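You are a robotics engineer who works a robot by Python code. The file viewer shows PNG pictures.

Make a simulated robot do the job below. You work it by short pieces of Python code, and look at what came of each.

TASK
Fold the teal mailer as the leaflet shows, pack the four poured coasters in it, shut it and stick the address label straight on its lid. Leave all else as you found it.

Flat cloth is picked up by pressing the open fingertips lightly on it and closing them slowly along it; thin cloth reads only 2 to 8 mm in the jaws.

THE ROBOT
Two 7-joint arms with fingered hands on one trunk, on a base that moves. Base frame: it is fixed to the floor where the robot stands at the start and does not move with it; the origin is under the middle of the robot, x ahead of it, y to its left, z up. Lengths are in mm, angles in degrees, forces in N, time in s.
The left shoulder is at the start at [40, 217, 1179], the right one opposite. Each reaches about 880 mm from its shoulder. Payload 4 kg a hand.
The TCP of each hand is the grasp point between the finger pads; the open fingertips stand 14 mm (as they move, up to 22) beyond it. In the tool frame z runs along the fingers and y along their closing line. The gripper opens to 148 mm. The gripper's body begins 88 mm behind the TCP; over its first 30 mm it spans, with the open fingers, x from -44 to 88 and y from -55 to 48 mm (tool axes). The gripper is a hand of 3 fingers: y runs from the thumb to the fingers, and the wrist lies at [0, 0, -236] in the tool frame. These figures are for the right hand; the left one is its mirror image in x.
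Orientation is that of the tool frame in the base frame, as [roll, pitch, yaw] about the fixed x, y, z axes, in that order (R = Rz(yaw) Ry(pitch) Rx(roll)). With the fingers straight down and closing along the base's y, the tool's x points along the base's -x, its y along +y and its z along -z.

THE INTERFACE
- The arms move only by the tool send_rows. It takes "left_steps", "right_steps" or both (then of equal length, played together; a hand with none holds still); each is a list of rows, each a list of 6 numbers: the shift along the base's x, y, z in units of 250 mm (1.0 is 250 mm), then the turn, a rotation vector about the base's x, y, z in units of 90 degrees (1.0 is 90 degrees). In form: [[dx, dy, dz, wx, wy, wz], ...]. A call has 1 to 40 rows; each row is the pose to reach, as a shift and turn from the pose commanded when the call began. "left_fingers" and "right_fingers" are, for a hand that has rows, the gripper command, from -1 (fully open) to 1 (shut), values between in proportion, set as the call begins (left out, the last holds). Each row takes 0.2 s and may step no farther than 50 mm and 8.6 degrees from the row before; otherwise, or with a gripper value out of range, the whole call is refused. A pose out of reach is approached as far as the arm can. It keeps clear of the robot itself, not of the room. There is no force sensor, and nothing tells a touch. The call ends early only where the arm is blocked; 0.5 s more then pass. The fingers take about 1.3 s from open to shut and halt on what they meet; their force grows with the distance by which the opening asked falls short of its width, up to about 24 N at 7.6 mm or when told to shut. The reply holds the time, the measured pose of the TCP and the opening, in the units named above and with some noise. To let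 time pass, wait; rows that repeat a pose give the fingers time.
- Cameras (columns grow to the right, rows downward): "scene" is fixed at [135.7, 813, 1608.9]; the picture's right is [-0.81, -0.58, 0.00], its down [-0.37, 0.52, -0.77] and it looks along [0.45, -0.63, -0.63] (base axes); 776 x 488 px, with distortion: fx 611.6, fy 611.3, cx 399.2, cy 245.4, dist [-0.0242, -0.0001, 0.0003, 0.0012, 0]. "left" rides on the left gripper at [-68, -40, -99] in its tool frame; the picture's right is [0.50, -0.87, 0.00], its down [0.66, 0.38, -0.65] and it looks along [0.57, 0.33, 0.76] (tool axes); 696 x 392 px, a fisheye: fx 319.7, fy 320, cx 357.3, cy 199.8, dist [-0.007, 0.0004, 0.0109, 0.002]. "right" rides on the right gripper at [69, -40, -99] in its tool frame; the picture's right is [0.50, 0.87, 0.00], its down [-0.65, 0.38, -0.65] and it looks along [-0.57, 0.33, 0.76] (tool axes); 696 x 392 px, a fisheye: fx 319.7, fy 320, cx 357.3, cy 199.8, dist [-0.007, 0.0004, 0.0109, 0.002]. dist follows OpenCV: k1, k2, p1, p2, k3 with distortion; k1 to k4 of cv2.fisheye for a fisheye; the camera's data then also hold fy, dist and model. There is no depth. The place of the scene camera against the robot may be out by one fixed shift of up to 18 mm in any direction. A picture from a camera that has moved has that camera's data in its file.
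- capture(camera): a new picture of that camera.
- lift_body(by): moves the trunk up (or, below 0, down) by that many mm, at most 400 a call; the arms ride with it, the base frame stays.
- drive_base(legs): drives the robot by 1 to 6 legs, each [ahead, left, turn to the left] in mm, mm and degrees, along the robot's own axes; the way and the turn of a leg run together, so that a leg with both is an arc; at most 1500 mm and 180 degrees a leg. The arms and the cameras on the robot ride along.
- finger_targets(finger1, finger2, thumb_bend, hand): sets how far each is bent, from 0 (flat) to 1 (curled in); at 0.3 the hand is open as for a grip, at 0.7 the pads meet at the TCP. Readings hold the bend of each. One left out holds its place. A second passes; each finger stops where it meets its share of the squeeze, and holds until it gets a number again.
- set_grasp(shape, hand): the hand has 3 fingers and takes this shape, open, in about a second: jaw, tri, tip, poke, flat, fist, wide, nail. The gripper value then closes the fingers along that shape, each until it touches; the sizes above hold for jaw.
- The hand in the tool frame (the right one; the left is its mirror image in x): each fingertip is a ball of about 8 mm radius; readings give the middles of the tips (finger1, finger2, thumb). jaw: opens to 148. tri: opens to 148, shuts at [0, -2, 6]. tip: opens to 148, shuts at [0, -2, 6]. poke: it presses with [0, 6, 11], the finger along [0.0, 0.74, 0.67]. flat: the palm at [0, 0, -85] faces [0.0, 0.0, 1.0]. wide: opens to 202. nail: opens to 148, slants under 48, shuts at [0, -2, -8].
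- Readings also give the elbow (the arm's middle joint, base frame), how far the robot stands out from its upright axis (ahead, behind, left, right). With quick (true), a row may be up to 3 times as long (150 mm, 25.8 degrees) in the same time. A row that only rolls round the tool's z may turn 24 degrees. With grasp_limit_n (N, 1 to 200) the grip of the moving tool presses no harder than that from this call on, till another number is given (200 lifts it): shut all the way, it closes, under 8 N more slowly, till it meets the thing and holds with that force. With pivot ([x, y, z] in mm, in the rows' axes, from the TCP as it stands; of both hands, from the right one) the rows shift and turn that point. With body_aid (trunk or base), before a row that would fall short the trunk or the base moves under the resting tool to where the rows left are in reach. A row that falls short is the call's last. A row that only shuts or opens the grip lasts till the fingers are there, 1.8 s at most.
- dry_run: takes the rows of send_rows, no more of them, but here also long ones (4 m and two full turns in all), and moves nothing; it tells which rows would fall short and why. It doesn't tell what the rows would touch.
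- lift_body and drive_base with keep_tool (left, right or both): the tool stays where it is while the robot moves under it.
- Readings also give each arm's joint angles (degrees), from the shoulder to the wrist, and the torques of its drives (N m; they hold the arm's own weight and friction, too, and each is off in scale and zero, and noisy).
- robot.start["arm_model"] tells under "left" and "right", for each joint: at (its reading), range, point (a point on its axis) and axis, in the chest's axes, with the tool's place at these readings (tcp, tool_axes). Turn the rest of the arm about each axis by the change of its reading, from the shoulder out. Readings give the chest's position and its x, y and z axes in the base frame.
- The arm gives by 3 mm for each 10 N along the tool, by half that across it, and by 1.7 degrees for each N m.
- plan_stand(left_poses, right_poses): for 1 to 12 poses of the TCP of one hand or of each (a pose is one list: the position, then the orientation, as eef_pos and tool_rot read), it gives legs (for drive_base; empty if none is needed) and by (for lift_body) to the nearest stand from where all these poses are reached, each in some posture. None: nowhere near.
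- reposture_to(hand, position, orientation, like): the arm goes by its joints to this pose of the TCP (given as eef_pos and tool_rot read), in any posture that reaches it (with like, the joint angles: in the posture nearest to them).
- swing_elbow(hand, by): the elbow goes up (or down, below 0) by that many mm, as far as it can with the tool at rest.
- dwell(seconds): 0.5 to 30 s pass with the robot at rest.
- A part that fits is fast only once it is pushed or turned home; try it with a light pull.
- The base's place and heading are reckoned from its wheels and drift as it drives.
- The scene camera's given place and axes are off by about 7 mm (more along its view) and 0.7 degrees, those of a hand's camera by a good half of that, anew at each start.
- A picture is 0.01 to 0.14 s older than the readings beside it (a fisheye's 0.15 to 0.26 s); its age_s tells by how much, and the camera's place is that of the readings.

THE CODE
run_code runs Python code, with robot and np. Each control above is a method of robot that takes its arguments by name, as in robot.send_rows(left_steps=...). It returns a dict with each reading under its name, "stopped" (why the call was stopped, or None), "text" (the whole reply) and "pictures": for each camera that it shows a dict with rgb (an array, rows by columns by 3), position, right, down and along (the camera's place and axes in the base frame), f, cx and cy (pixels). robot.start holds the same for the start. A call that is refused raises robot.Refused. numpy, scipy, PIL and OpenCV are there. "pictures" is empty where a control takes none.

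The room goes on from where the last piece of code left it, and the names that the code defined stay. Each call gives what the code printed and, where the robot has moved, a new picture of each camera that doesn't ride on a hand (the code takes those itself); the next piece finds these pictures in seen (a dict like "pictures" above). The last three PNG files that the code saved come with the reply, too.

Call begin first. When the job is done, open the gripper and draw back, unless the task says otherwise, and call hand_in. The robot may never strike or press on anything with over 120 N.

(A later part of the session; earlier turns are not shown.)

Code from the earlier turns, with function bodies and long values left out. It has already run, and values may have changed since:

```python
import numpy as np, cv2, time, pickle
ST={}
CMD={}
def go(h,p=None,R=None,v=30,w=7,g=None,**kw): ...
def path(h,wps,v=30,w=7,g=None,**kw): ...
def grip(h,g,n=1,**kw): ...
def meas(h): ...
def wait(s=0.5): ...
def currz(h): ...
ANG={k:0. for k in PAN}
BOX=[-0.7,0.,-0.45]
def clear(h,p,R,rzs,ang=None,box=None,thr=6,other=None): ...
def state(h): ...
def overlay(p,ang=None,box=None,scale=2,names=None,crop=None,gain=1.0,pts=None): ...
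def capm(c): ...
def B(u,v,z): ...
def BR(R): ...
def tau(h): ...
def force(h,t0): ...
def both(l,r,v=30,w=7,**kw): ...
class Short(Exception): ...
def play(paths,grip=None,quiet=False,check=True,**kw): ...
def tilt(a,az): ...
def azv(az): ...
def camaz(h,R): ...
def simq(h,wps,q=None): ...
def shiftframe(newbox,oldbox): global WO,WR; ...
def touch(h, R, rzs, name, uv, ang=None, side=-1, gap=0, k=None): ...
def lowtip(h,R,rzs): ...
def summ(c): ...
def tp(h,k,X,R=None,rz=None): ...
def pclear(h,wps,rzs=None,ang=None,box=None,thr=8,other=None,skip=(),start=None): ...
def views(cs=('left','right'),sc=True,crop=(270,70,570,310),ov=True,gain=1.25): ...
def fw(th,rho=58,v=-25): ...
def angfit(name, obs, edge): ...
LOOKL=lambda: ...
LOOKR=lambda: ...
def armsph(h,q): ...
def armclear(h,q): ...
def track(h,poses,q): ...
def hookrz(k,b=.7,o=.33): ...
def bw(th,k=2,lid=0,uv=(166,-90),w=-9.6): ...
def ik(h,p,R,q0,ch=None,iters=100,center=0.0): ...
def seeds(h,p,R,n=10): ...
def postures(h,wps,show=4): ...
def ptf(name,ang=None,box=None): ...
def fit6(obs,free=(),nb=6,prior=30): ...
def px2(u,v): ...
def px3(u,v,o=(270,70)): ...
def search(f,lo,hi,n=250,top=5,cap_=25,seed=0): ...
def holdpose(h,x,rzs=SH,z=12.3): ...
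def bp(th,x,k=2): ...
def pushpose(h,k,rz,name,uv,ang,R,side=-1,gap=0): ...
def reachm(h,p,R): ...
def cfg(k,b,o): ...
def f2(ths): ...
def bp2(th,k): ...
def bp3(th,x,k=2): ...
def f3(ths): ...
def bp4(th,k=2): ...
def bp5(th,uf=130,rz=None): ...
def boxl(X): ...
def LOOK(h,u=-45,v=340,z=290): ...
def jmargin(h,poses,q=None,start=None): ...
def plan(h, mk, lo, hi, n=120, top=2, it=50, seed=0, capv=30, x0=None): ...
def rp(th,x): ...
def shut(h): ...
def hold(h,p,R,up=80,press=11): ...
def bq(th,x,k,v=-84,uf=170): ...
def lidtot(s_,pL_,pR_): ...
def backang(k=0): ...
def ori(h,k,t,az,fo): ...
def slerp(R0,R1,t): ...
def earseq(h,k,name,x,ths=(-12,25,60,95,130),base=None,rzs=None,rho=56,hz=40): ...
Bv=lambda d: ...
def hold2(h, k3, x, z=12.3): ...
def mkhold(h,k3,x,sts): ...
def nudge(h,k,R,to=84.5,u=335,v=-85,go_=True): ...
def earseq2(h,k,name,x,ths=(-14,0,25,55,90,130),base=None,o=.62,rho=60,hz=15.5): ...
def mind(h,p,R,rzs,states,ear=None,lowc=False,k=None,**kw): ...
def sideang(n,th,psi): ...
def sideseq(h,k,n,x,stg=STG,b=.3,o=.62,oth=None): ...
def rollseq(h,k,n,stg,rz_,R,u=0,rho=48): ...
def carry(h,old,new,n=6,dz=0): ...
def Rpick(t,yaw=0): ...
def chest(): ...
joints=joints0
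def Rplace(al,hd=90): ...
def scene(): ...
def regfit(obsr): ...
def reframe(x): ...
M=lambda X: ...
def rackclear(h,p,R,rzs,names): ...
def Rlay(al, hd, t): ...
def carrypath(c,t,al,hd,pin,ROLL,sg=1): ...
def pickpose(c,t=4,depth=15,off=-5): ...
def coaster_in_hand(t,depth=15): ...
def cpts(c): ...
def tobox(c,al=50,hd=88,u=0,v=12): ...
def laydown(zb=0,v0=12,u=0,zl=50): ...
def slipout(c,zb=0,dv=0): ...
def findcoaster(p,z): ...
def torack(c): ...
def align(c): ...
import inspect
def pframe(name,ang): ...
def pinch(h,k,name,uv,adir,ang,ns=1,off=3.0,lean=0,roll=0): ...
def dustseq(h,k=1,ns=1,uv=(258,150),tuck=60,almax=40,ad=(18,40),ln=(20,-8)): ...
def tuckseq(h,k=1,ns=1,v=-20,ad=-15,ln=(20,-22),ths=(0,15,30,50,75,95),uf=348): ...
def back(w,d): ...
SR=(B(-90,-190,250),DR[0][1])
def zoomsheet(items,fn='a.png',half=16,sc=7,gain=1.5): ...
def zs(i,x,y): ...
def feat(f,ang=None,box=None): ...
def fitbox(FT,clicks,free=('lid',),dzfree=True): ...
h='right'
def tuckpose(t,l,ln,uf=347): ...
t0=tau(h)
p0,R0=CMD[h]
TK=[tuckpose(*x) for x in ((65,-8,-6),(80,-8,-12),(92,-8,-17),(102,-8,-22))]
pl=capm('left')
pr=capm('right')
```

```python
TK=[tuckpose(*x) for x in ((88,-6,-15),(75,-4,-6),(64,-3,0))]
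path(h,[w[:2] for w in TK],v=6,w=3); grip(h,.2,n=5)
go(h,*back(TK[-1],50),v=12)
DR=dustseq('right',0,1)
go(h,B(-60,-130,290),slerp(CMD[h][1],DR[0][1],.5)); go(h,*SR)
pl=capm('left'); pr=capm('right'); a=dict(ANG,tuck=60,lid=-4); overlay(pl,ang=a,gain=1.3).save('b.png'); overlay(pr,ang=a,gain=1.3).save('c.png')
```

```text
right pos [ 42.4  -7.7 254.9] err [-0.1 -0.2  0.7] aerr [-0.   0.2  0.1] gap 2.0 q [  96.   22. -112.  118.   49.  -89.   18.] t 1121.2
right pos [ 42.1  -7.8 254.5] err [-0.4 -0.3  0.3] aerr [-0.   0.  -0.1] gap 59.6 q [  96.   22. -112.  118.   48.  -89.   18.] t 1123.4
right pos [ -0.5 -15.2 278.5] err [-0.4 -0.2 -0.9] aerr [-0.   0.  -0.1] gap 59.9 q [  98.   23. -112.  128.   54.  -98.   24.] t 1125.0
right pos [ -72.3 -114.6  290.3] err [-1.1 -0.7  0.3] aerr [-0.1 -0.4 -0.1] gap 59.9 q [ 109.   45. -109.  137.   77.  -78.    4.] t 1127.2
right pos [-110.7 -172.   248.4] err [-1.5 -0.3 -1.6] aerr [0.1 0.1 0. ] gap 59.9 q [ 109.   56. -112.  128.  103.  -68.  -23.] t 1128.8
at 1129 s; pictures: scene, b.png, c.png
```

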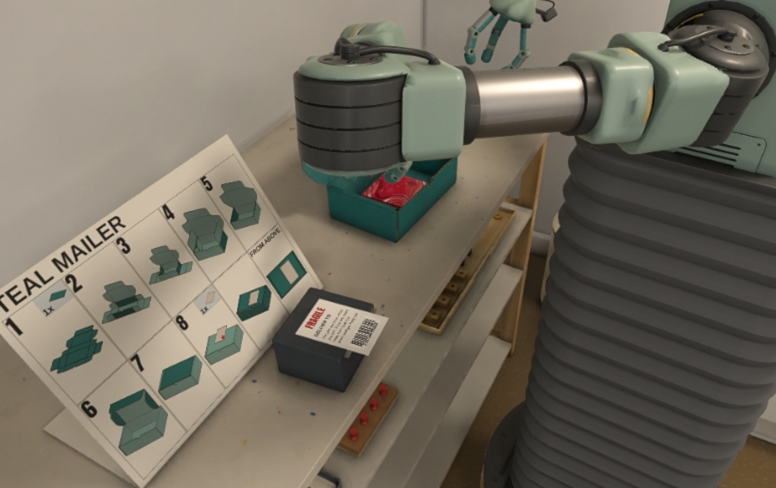

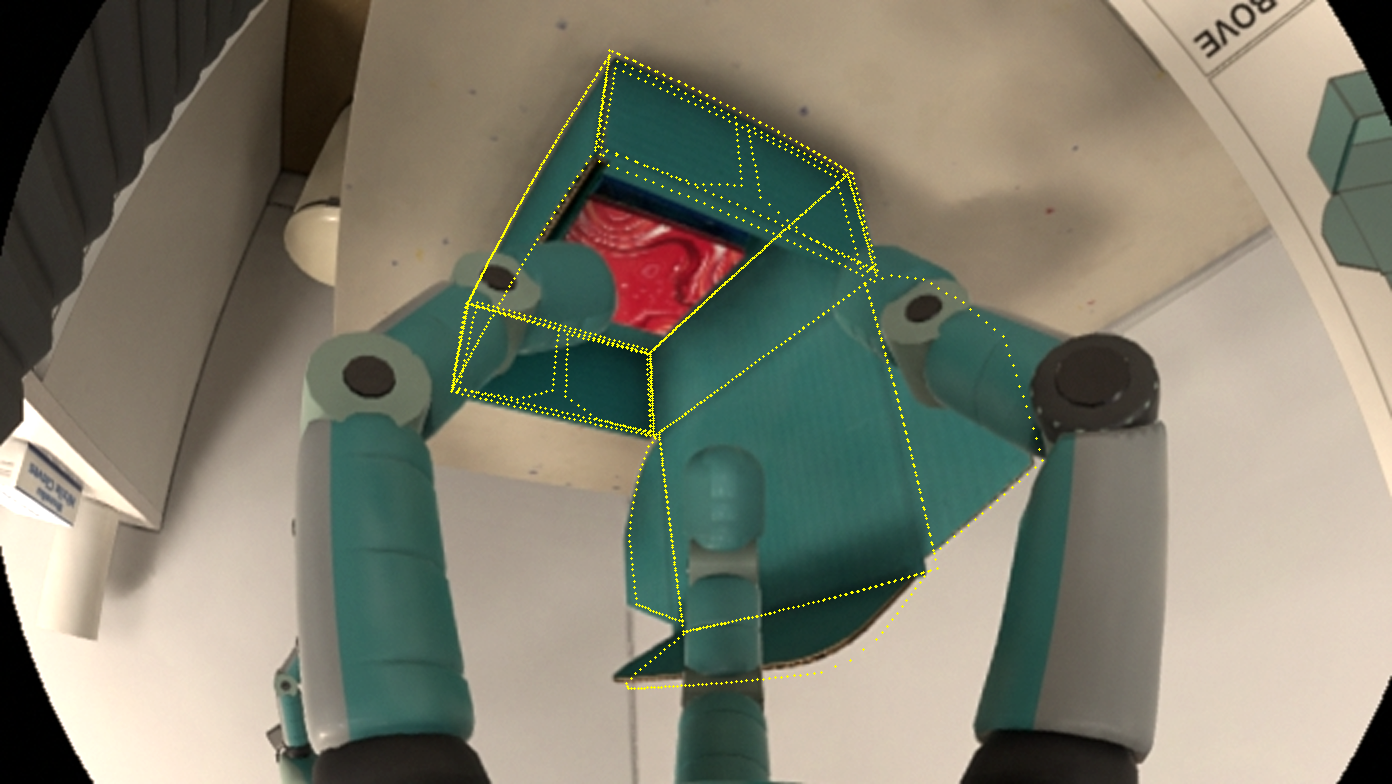

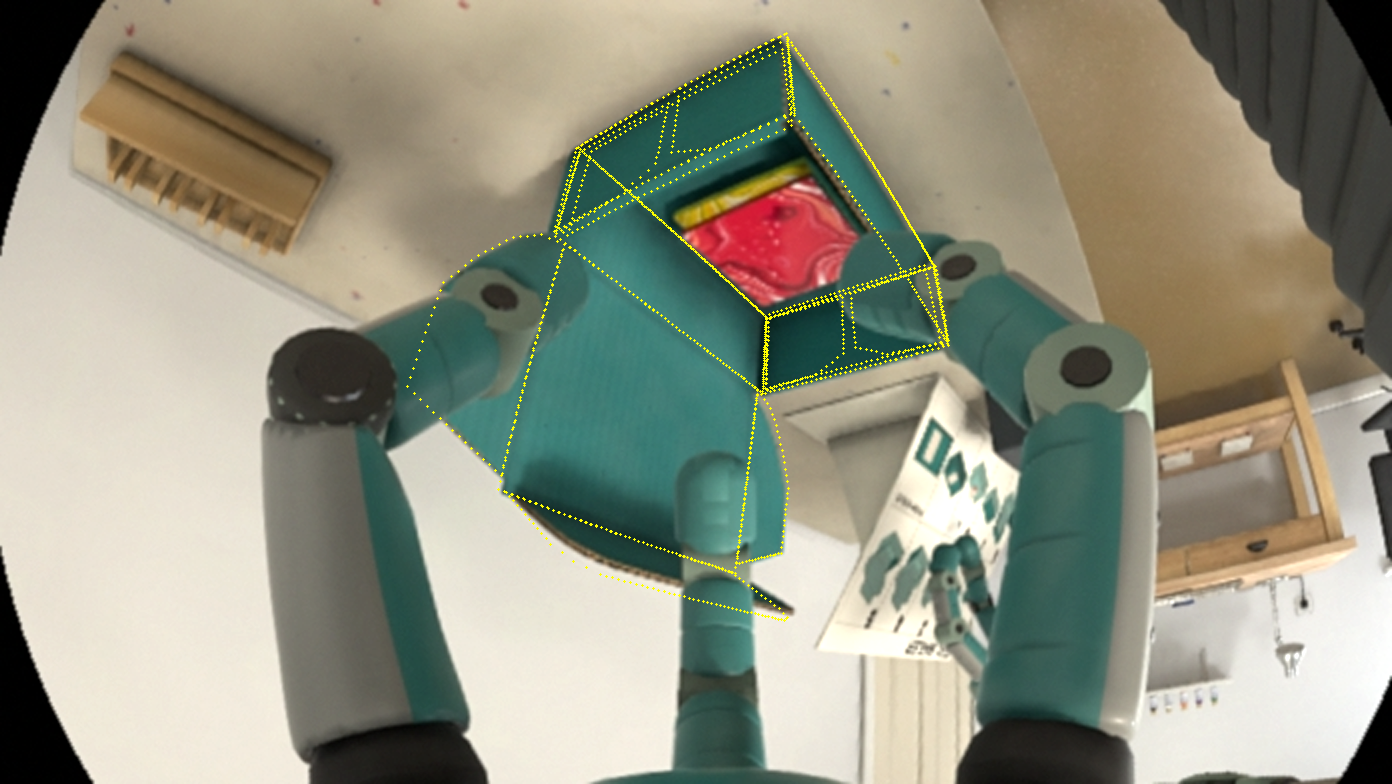

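```python
ANG['tuck']=66; ANG['lid']=-3
pl=capm('left'); pr=capm('right')
FT=[(pl,('B',-77,119,0)),(pl,('B',77,119,0)),(pl,('dustL',270,170)),(pl,('lid',298,107)),(pl,('dustR',270,-170)),(pl,('tuck',364,-90)),
    (pr,('B',-77,-119,0)),(pr,('B',77,-119,0)),(pr,('lid',298,-107)),(pr,('dustL',270,170)),(pr,('dustR',291,-107)),(pr,('tuck',364,90))]
zoomsheet([(p,feat(f)) for p,f in FT])
print(np.array(pl['position'])-CMD['left'][0]-CMD['left'][1].apply([-68,-40,-99]), np.array(pr['position'])-CMD['right'][0]-CMD['right'][1].apply([69,-40,-99]))
```

```text
[-3.4 -0.6 -0.8] [-2.3 -1.   1.6]
at 1129 s; pictures: a.png
```

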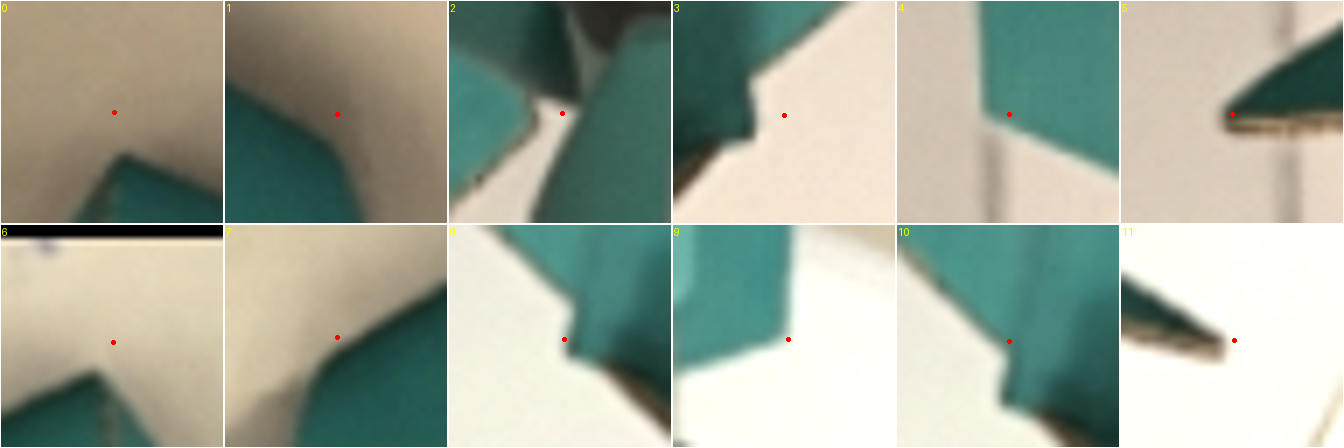

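```python
clicks={0:(122,153),1:(331,146),2:(540,122),3:(755,136),4:(984,117),6:(97,372),7:(325,360),8:(567,355),9:(786,339),10:(1008,352)}
xl=fitbox(FT,{i:v for i,v in clicks.items() if i<6}); xr=fitbox(FT,{i:v for i,v in clicks.items() if i>=6}); x=fitbox(FT,clicks); print(BOX)
print(ST['chest position'],ST['robot x, y, heading'])
```

```text
[-0.8  7.2 -4.5  0.5 -2. ] [ 0.4 -1.4  0.1 -0.3 -1.2  2.4 -0.1 -0.6  0.9  0.5  0.2]
[ 2.5 14.4 -3.7  0.2 -2.4] [-0.4 -0.4  0.5  0.  -0.  -0.5 -0.4  0.8  0.4  0.3  0.1]
[-0.4  9.5 -4.   2.1 -0.6] [ 0.3 -2.   1.6 -1.1  0.1  2.4 -0.   0.5  1.2  1.3 -0.1 -3.8 -0.9 -2.6 -0.1 -1.   0.9  1.1  0.3 -0.4  0.6]
[-2.6043552319733925, 11.81532764000788, -3.846103692030584]
[214.0, -63.8, 1313.7] [209.1, -63.2, 4.4]
at 1129 s; pictures: none, as the robot has not moved
```

```python
BOX[:]=[0.8,10.8,-4.1]; ANG['lid']=-2.2
def dustpose(h,ph,al,ad,ln,uv=(257,149),k=0,ns=1):
    s=1 if h=='left' else -1; nm='dustL' if s>0 else 'dustR'; a=dict(ANG,lid=al,dustL=ph,dustR=ph)
    return pinch(h,k,nm,(uv[0],s*uv[1]),s*ad,a,ns,lean=ln)+(a,)
l0=ANG['lid']
DS=[(0,l0,22,14),(15,l0-1,24,11),(30,l0-2,27,8),(45,l0-2,30,5),(60,l0-2,33,2),(75,l0-1,36,-1),(90,l0,39,-4),(104,l0,41,-8),(104,12,41,-8),(103,24,40,-8),(99,34,38,-6),(97,44,35,-5)]
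DL=[dustpose('left',*x) for x in DS]; DR=[dustpose('right',*x) for x in DS]
def dapp(h,D):
    s=1 if h=='left' else -1; o,F=pframe('dustL' if s>0 else 'dustR',ANG); d=np.cos(np.radians(30))*F[0]+s*np.sin(np.radians(30))*F[1]
    return [(D[0][0]+d*60+Bv([-70,10*s,0]),D[0][1]),(D[0][0]+d*60,D[0][1]),(D[0][0]+d*38,D[0][1])],d
AL,dl=dapp('left',DL); AR,dr=dapp('right',DR)
rz=[(37,6)]*3
for hh,A,D in (('left',AL,DL),('right',AR,DR)):
    print(hh,pclear(hh,A+[D[0][:2]],rz,thr=25),simq(hh,A+[w[:2] for w in D]))
for wl,wr in zip(DL,DR):
    print(summ(clear('left',wl[0],wl[1],[(10,6)]*3,ang=wl[2],thr=22,other=('right',wr[0],wr[1],[(10,6)]*3))))
```

```text
left {'dustL': (11.9, 'f1_tip'), 'lid': (15.3, 'f1_1'), 'tuck': (18.0, 'f1_1')} end [  76.   20. -136.  119.   31. -131.  153.    0.] min [  31. -131.  -66.] max [123. 132. -46. 153.   0.]
right {'dustR': (11.9, 'f1_tip'), 'lid': (15.3, 'f1_1'), 'tuck': (18.0, 'f1_1')} end [  77.   16. -138.  119.   39. -137.  161.    0.] min [  39. -137.  -63.] max [123. 131. -45. 161.   0.]
{'lid': (20.5, 'f1_1'), 'dustL': (-2.2, 'f0_tip')}
{'lid': (21.9, 'f1_1'), 'dustL': (-2.1, 'f0_tip')}
{'dustL': (-2.1, 'f0_tip')}
{'dustL': (-2.0, 'f0_tip')}
{'dustL': (-2.0, 'f0_tip')}
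{'tuck': (19.2, 'f0_0'), 'dustL': (-2.0, 'f0_tip')}
{'tuck': (16.1, 'f0_0'), 'dustL': (-2.0, 'f0_tip')}
{'tuck': (12.0, 'f0_0'), 'dustL': (-2.1, 'f0_tip')}
{'tuck': (12.0, 'f0_0'), 'dustL': (-2.1, 'f0_tip')}
{'tuck': (11.4, 'f0_0'), 'dustL': (-2.1, 'f0_tip')}
{'tuck': (11.0, 'f0_0'), 'dustL': (-2.0, 'f0_tip')}
{'front': (18.0, 'f2_1'), 'tuck': (8.4, 'f0_0'), 'feL': (19.4, 'f2_1'), 'sideL': (17.1, 'f2_1'), 'stripL': (17.2, 'f2_1'), 'inL': (19.1, 'f2_1'), 'dustL': (-2.0, 'f0_tip')}
at 1129 s; pictures: none, as the robot has not moved
```

```python
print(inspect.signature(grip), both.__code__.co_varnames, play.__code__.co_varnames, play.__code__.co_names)
path('left',AL,g=.3,v=25); path('right',AR,g=.3,v=25); wait(.5)
pl=capm('left'); pr=capm('right'); overlay(pl,gain=1.3).save('b.png'); overlay(pr,gain=1.3).save('c.png')
```

```text
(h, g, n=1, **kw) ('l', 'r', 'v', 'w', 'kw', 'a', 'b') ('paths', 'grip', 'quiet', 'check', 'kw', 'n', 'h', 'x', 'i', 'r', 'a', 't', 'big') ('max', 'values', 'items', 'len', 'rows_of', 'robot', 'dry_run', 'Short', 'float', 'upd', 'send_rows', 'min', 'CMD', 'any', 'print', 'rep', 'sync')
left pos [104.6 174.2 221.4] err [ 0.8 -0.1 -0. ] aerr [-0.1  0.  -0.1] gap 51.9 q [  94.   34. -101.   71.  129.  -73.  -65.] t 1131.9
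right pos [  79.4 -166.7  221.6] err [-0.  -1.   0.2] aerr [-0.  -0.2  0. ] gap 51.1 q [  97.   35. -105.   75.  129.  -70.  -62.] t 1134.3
at 1135 s; pictures: scene, b.png, c.png
```

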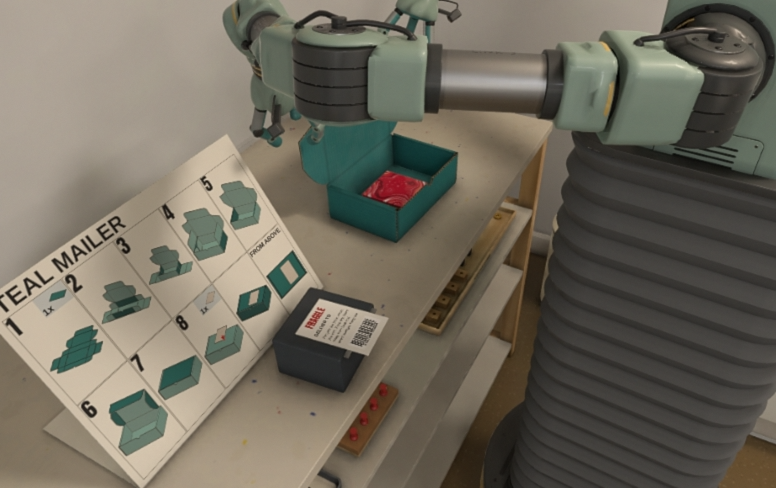

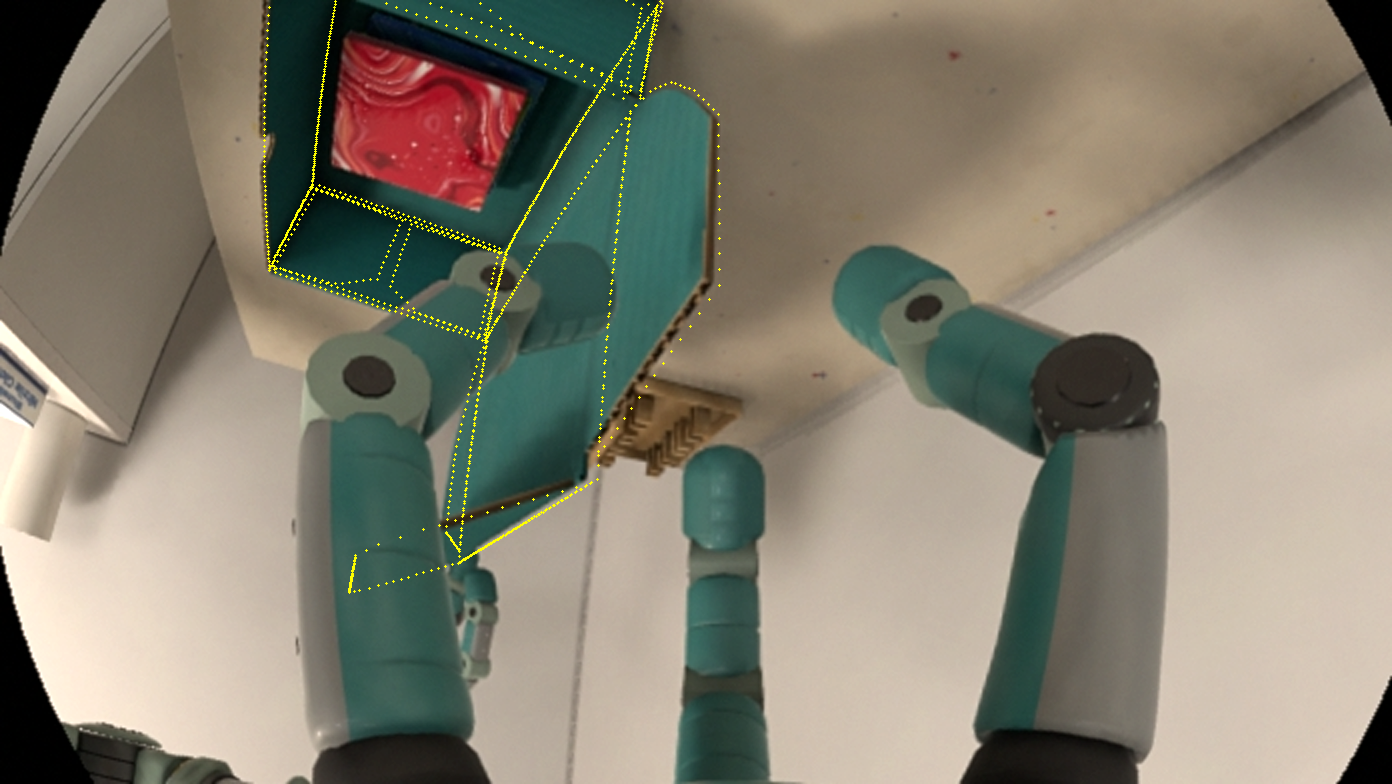

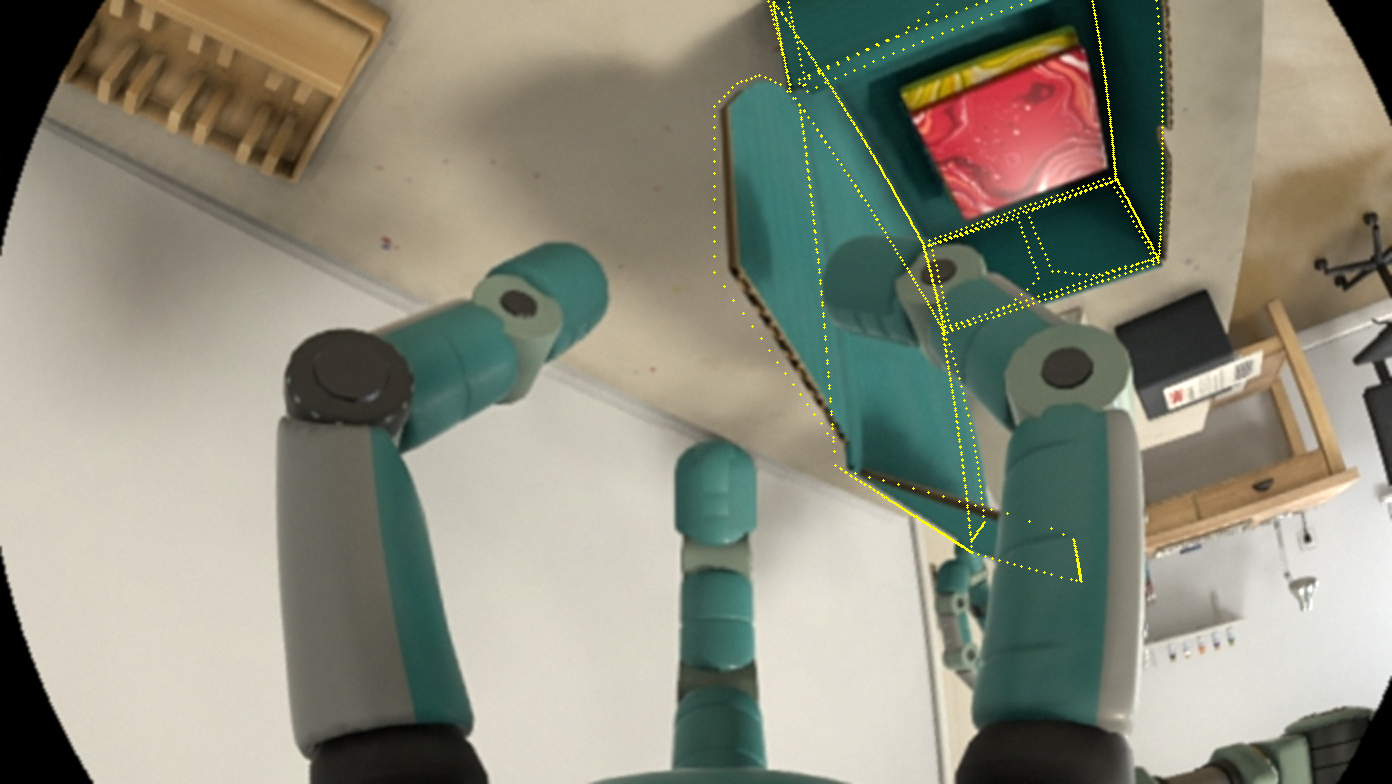

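```python
ANG['lid']=-1.2; l0=ANG['lid']
DS=[(0,l0,22,14),(15,l0-1,24,11),(30,l0-2,27,8),(45,l0-2,30,5),(60,l0-2,33,2),(75,l0-1,36,-1),(90,l0,39,-4),(104,l0,41,-8),(104,12,41,-8),(103,24,40,-8),(99,34,38,-6),(97,44,35,-5)]
DL=[dustpose('left',*x) for x in DS]; DR=[dustpose('right',*x) for x in DS]
both([DL[0][:2]],[DR[0][:2]],v=10)
grip('left',1,n=5,grasp_limit_n=18); grip('right',1,n=5,grasp_limit_n=18); wait(1)
tl0,tr0=tau('left'),tau('right')
def hv(a=None,fn=('b.png','c.png'),gain=1.3):
    global pl,pr
    pl=capm('left'); pr=capm('right'); overlay(pl,ang=a,gain=gain).save(fn[0]); overlay(pr,ang=a,gain=gain).save(fn[1])
hv(); print(currz('left'),currz('right'))
```

```text
left pos [ 99.1 155.8 186.7] err [ 1.1  0.1 -2.1] aerr [-0.2  0.4 -0.2] gap 51.9 q [  91.   33. -103.   74.  124.  -67.  -64.] t 1136.2
right pos [  76.6 -146.   188. ] err [ 0.2  0.5 -0.8] aerr [-0.1  0.2  0.1] gap 51.1 q [  93.   34. -105.   77.  122.  -64.  -61.] t 1136.2
left pos [ 98.9 155.5 186.5] err [ 0.8 -0.2 -2.3] aerr [-0.2  0.5 -0.2] gap 0.3 q [  91.   33. -103.   74.  124.  -67.  -64.] t 1140.5
right pos [  76.5 -145.9  187.9] err [ 0.1  0.6 -0.9] aerr [-0.1  0.3  0.2] gap 0.4 q [  93.   34. -105.   77.  123.  -64.  -61.] t 1143.5
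[(11.2404, 4.9), (6.5996, 4.8), (5.5, 5.4)] [(12.179599999999999, 4.3), (6.786200000000001, 4.7), (4.5, 6.0)]
at 1144 s; pictures: scene, b.png, c.png
```

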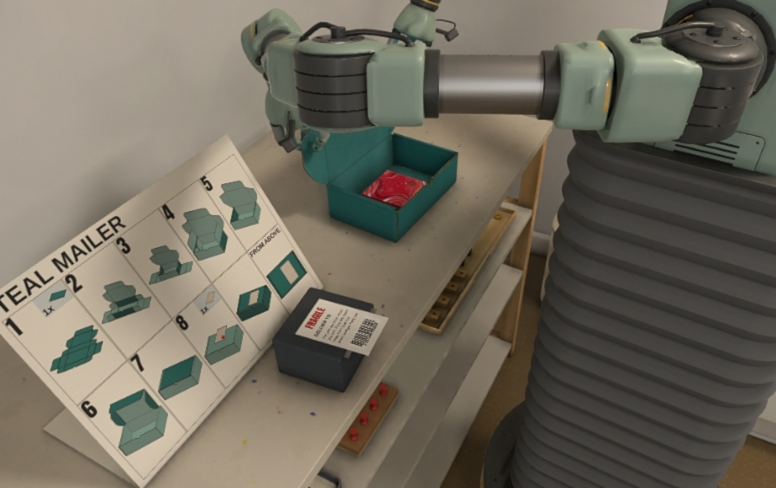

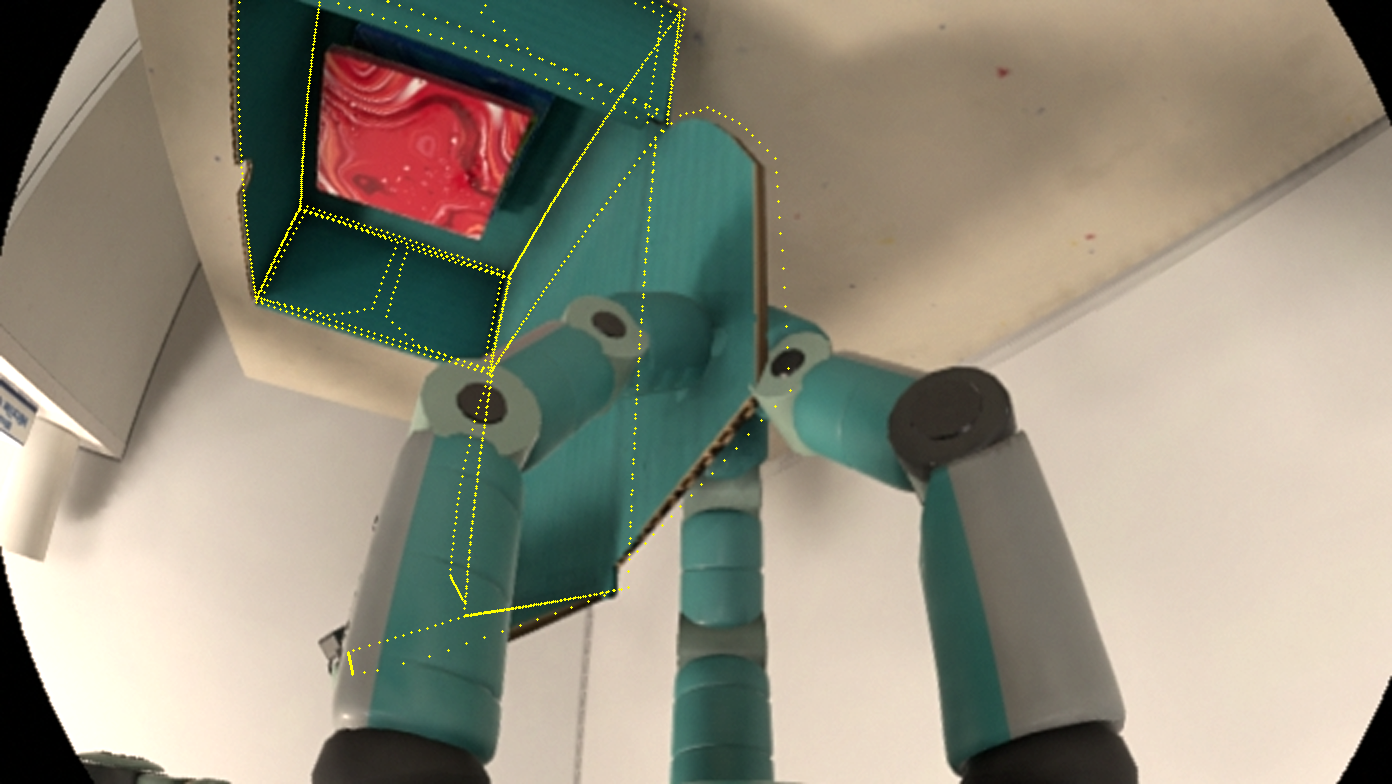

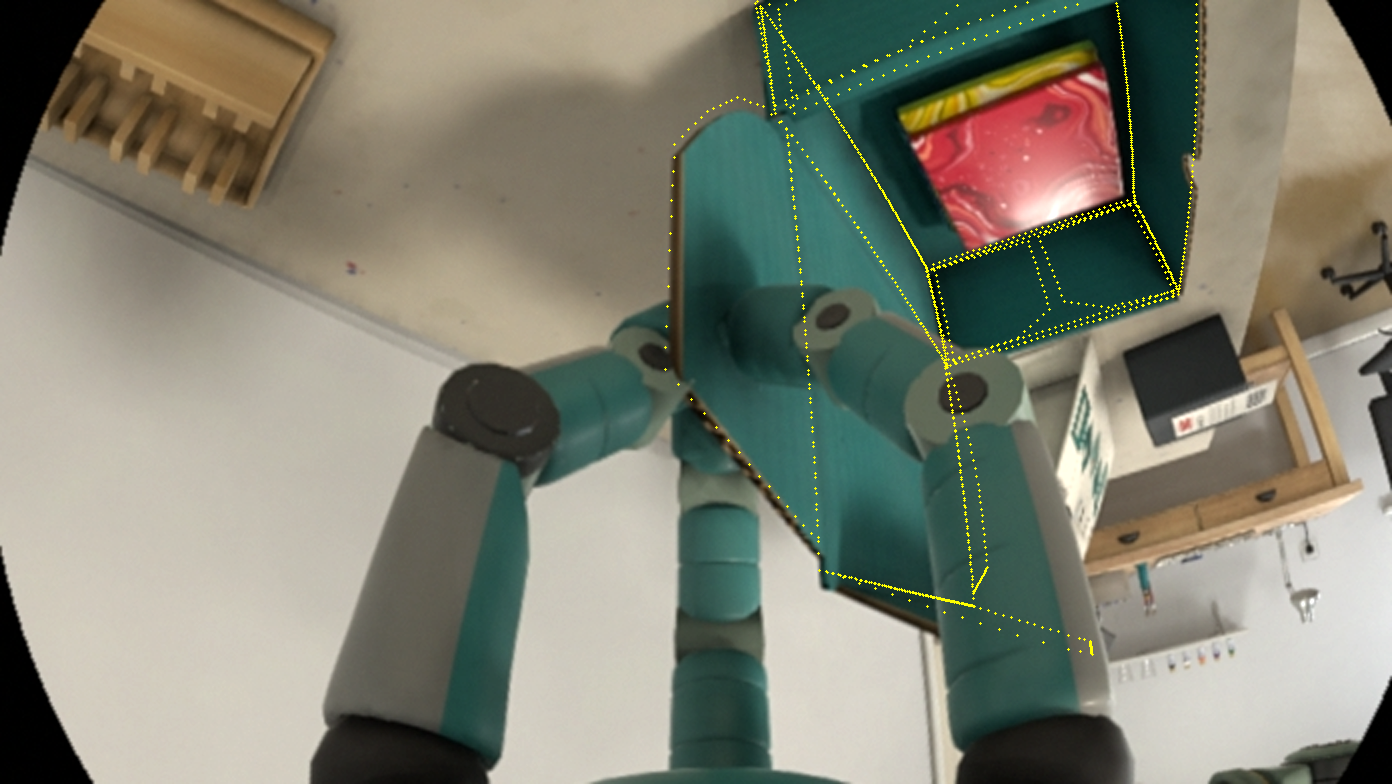

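```python
both([w[:2] for w in DL[1:4]],[w[:2] for w in DR[1:4]],v=5,w=3); wait(.5)
hv(DL[3][2]); print(currz('left'),currz('right'))
```

```text
left pos [ 68.9 147.4 188.8] err [-0.9  0.5 -1.8] aerr [-0.1  0.4  0. ] gap 0.4 q [ 101.   35. -117.   93.  104.  -51.   -2.] t 1148.0
right pos [  49.  -136.2  189.1] err [-0.6 -2.5 -1.5] aerr [-0.2  0.3 -0.2] gap 0.4 q [ 103.   35. -121.   95.  102.  -48.    2.] t 1148.0
[(11.3528, 5.4), (6.163, 5.7), (6.0, 5.3)] [(10.727, 4.8), (6.816599999999999, 4.9), (4.5, 6.0)]
at 1149 s; pictures: scene, b.png, c.png
```

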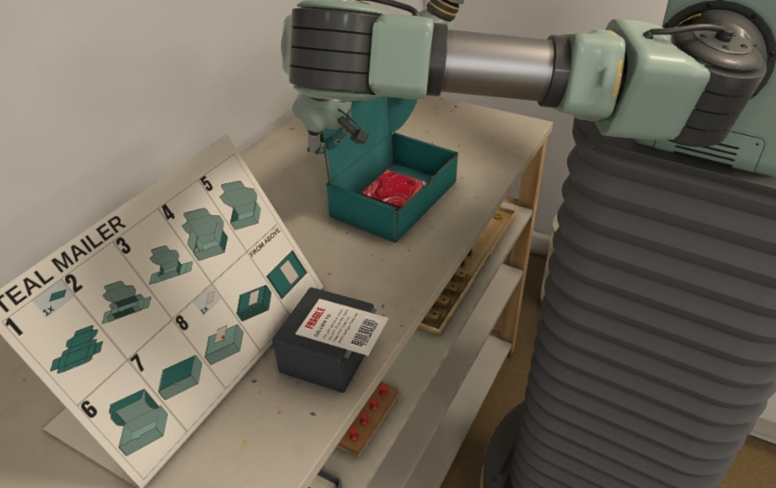

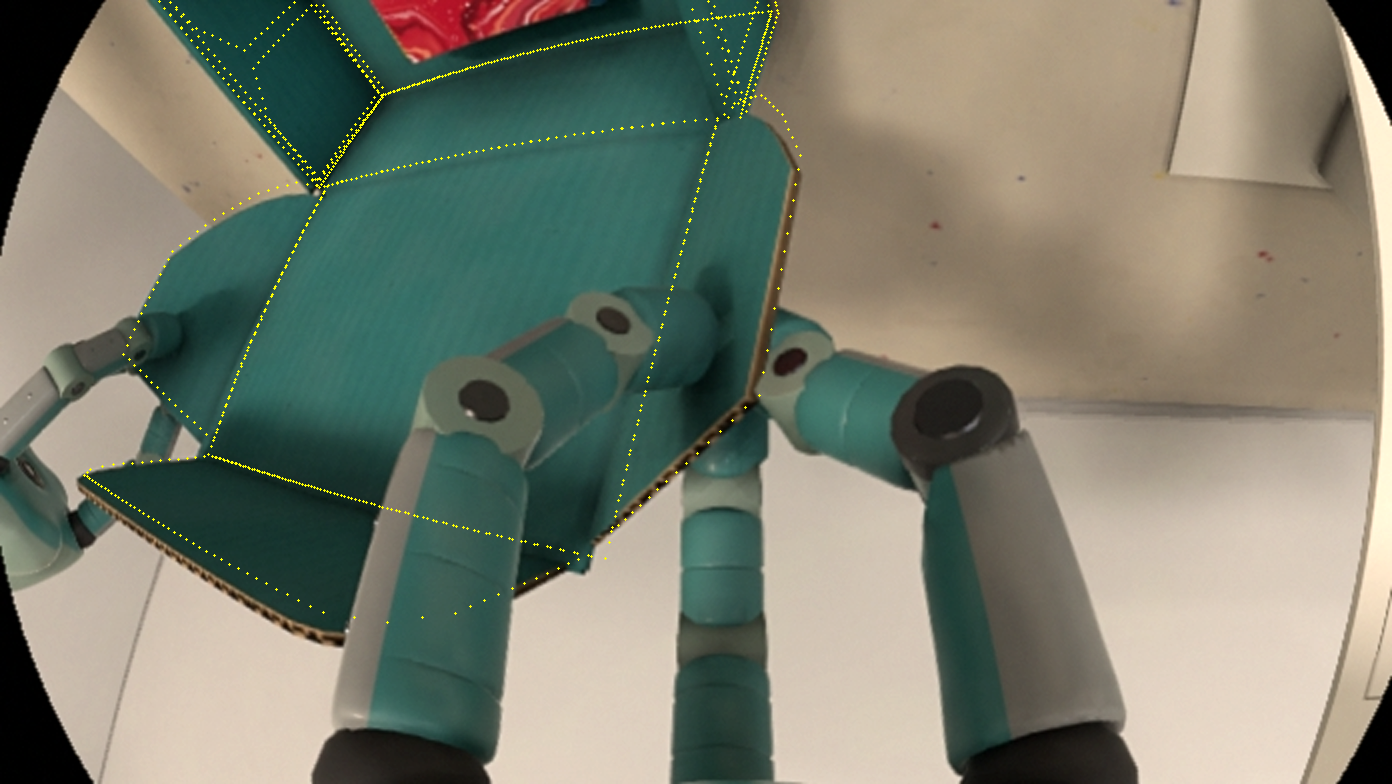

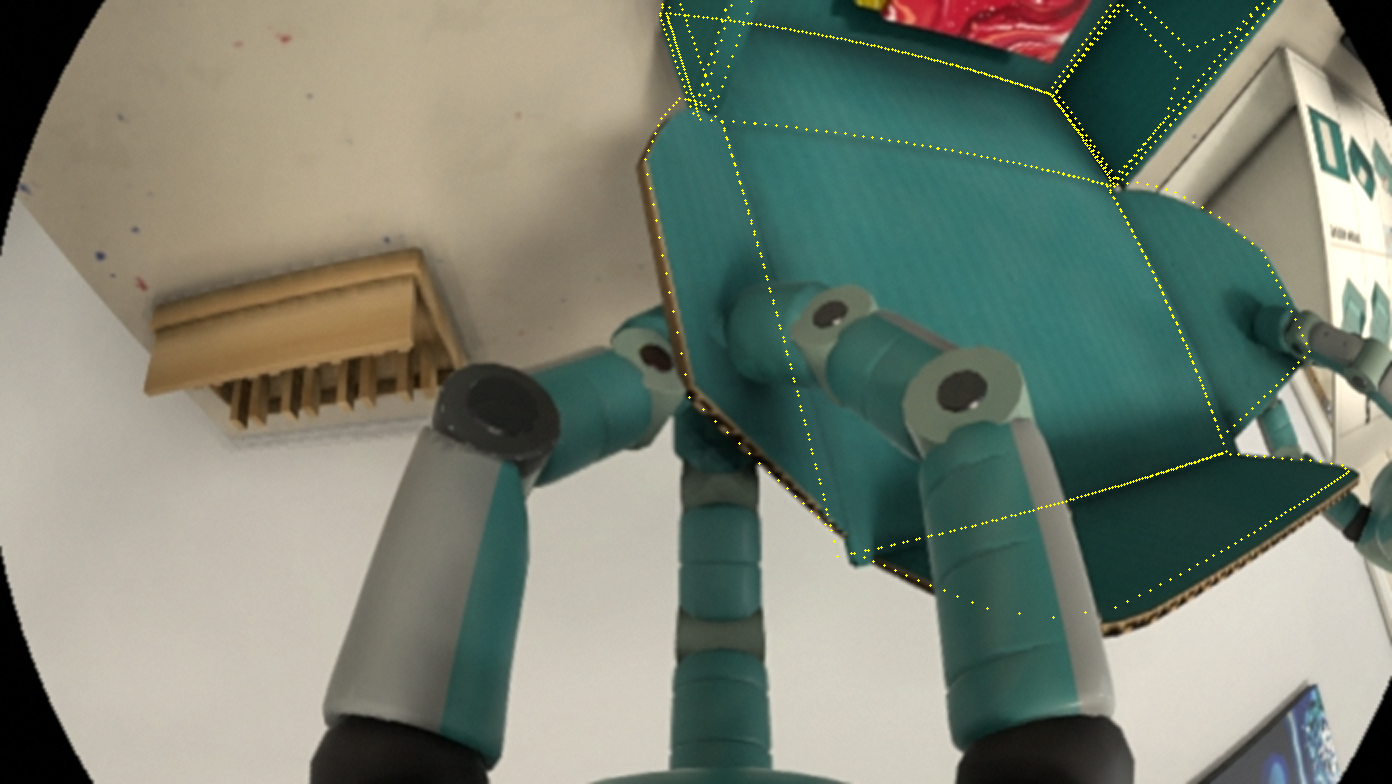

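```python
both([w[:2] for w in DL[4:8]],[w[:2] for w in DR[4:8]],v=5,w=3); wait(.5)
hv(DL[7][2]); print(currz('left'),currz('right'))
```

```text
left pos [ 46.8 108.3 189.2] err [-1.   1.  -0.3] aerr [0.1 0.3 0.2] gap 0.4 q [ 101.   24. -120.  110.   70.  -78.  105.] t 1152.9
right pos [ 32.7 -93.5 189.6] err [-0.9 -2.   0.1] aerr [ 0.3  0.3 -0.1] gap 0.5 q [ 103.   22. -122.  111.   71.  -78.  109.] t 1152.9
[(10.3806, 6.2), (7.215599999999999, 4.6), (5.0, 4.9)] [(10.8038, 5.5), (7.469200000000001, 5.4), (4.6, 4.9)]
at 1153 s; pictures: scene, b.png, c.png
```

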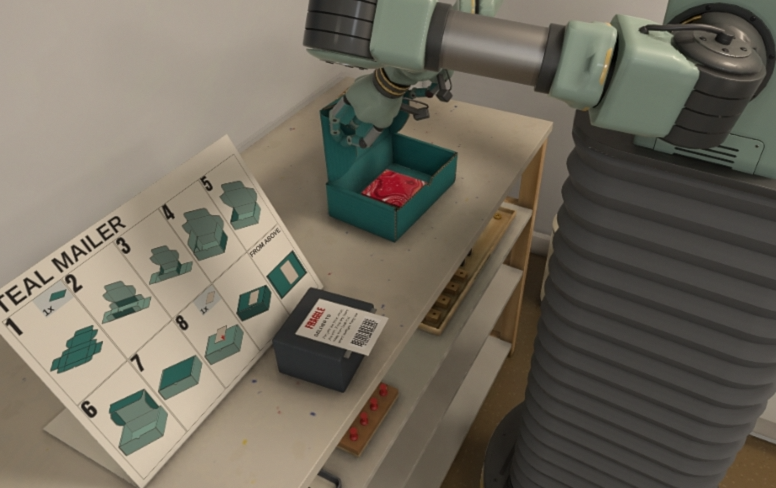

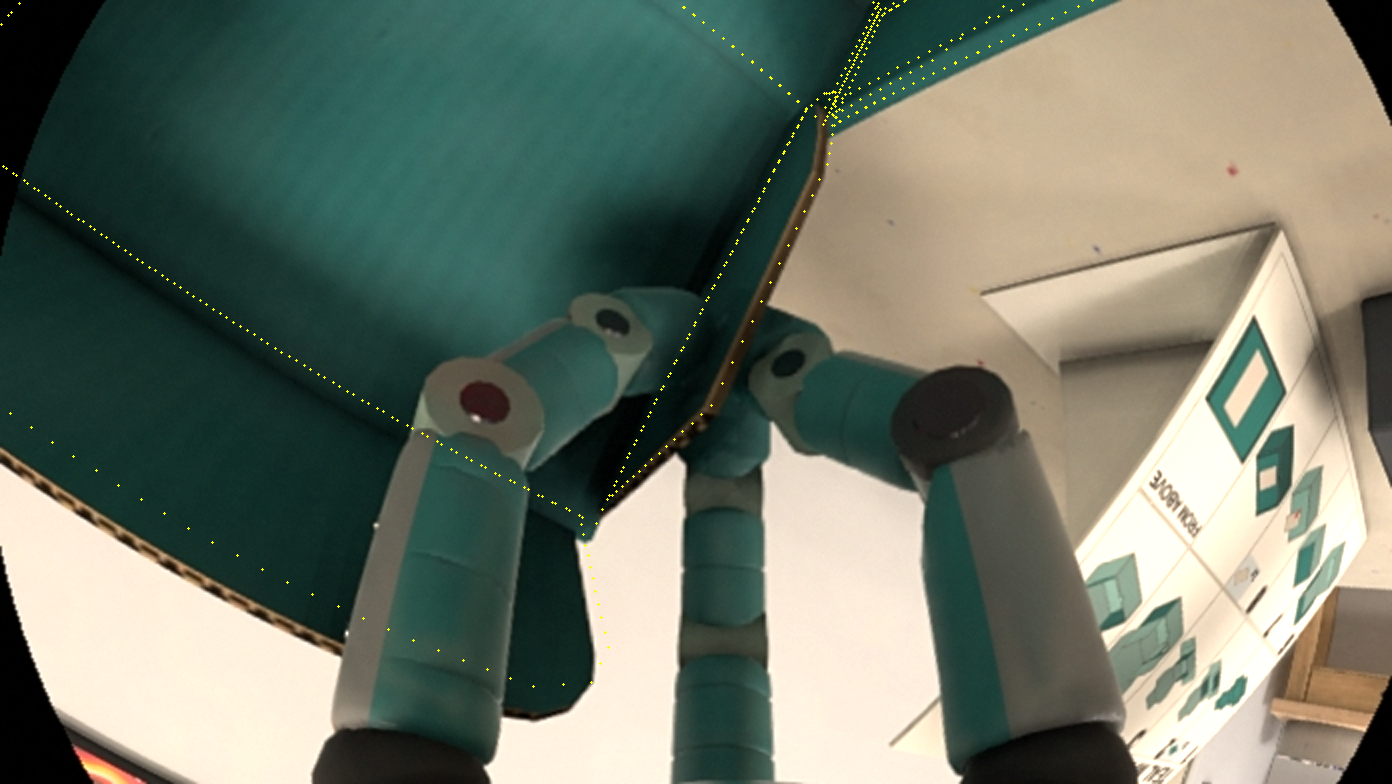

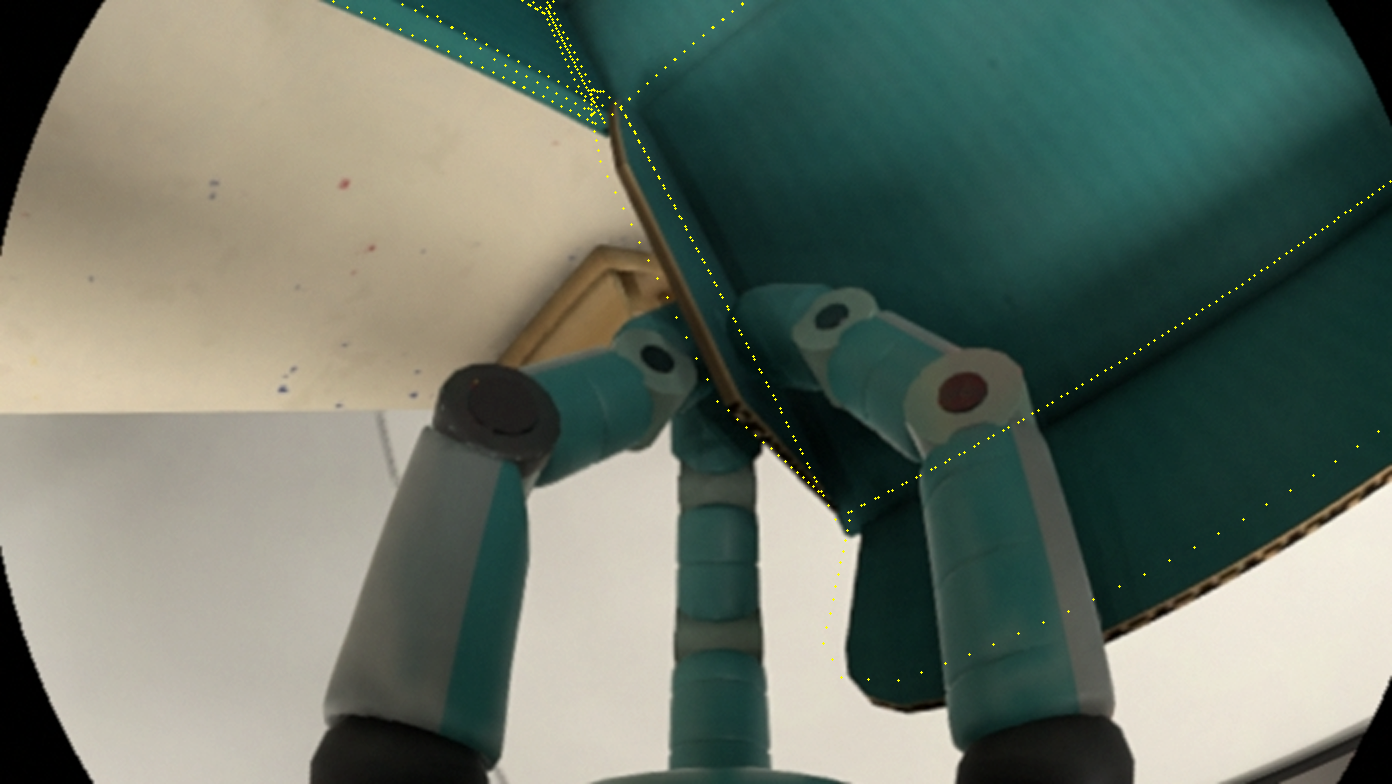

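```python
both([w[:2] for w in DL[8:10]],[w[:2] for w in DR[8:10]],v=5,w=2); wait(.5)
hv(DL[9][2]); print(currz('left'),currz('right'))
sc=scene(); overlay(sc,ang=DL[9][2],scale=6,crop=(305,90,475,255),gain=1.4,names=[]).save('a.png')
```

```text
left pos [  3.1 112.9 160.9] err [-0.2  1.6 -1.2] aerr [-0.1  0.2  0.4] gap 0.3 q [  84.   25. -122.  124.   43. -113.  136.] t 1156.6
right pos [-11.1 -90.8 162.1] err [ 0.  -1.7 -0. ] aerr [-0.1  0.3  0. ] gap 0.5 q [  84.   23. -123.  124.   46. -117.  140.] t 1156.6
[(10.3806, 6.2), (7.215599999999999, 4.6), (5.0, 4.9)] [(10.8038, 5.5), (7.469200000000001, 5.4), (4.0, 4.6)]
at 1157 s; pictures: scene, b.png, c.png, a.png
```

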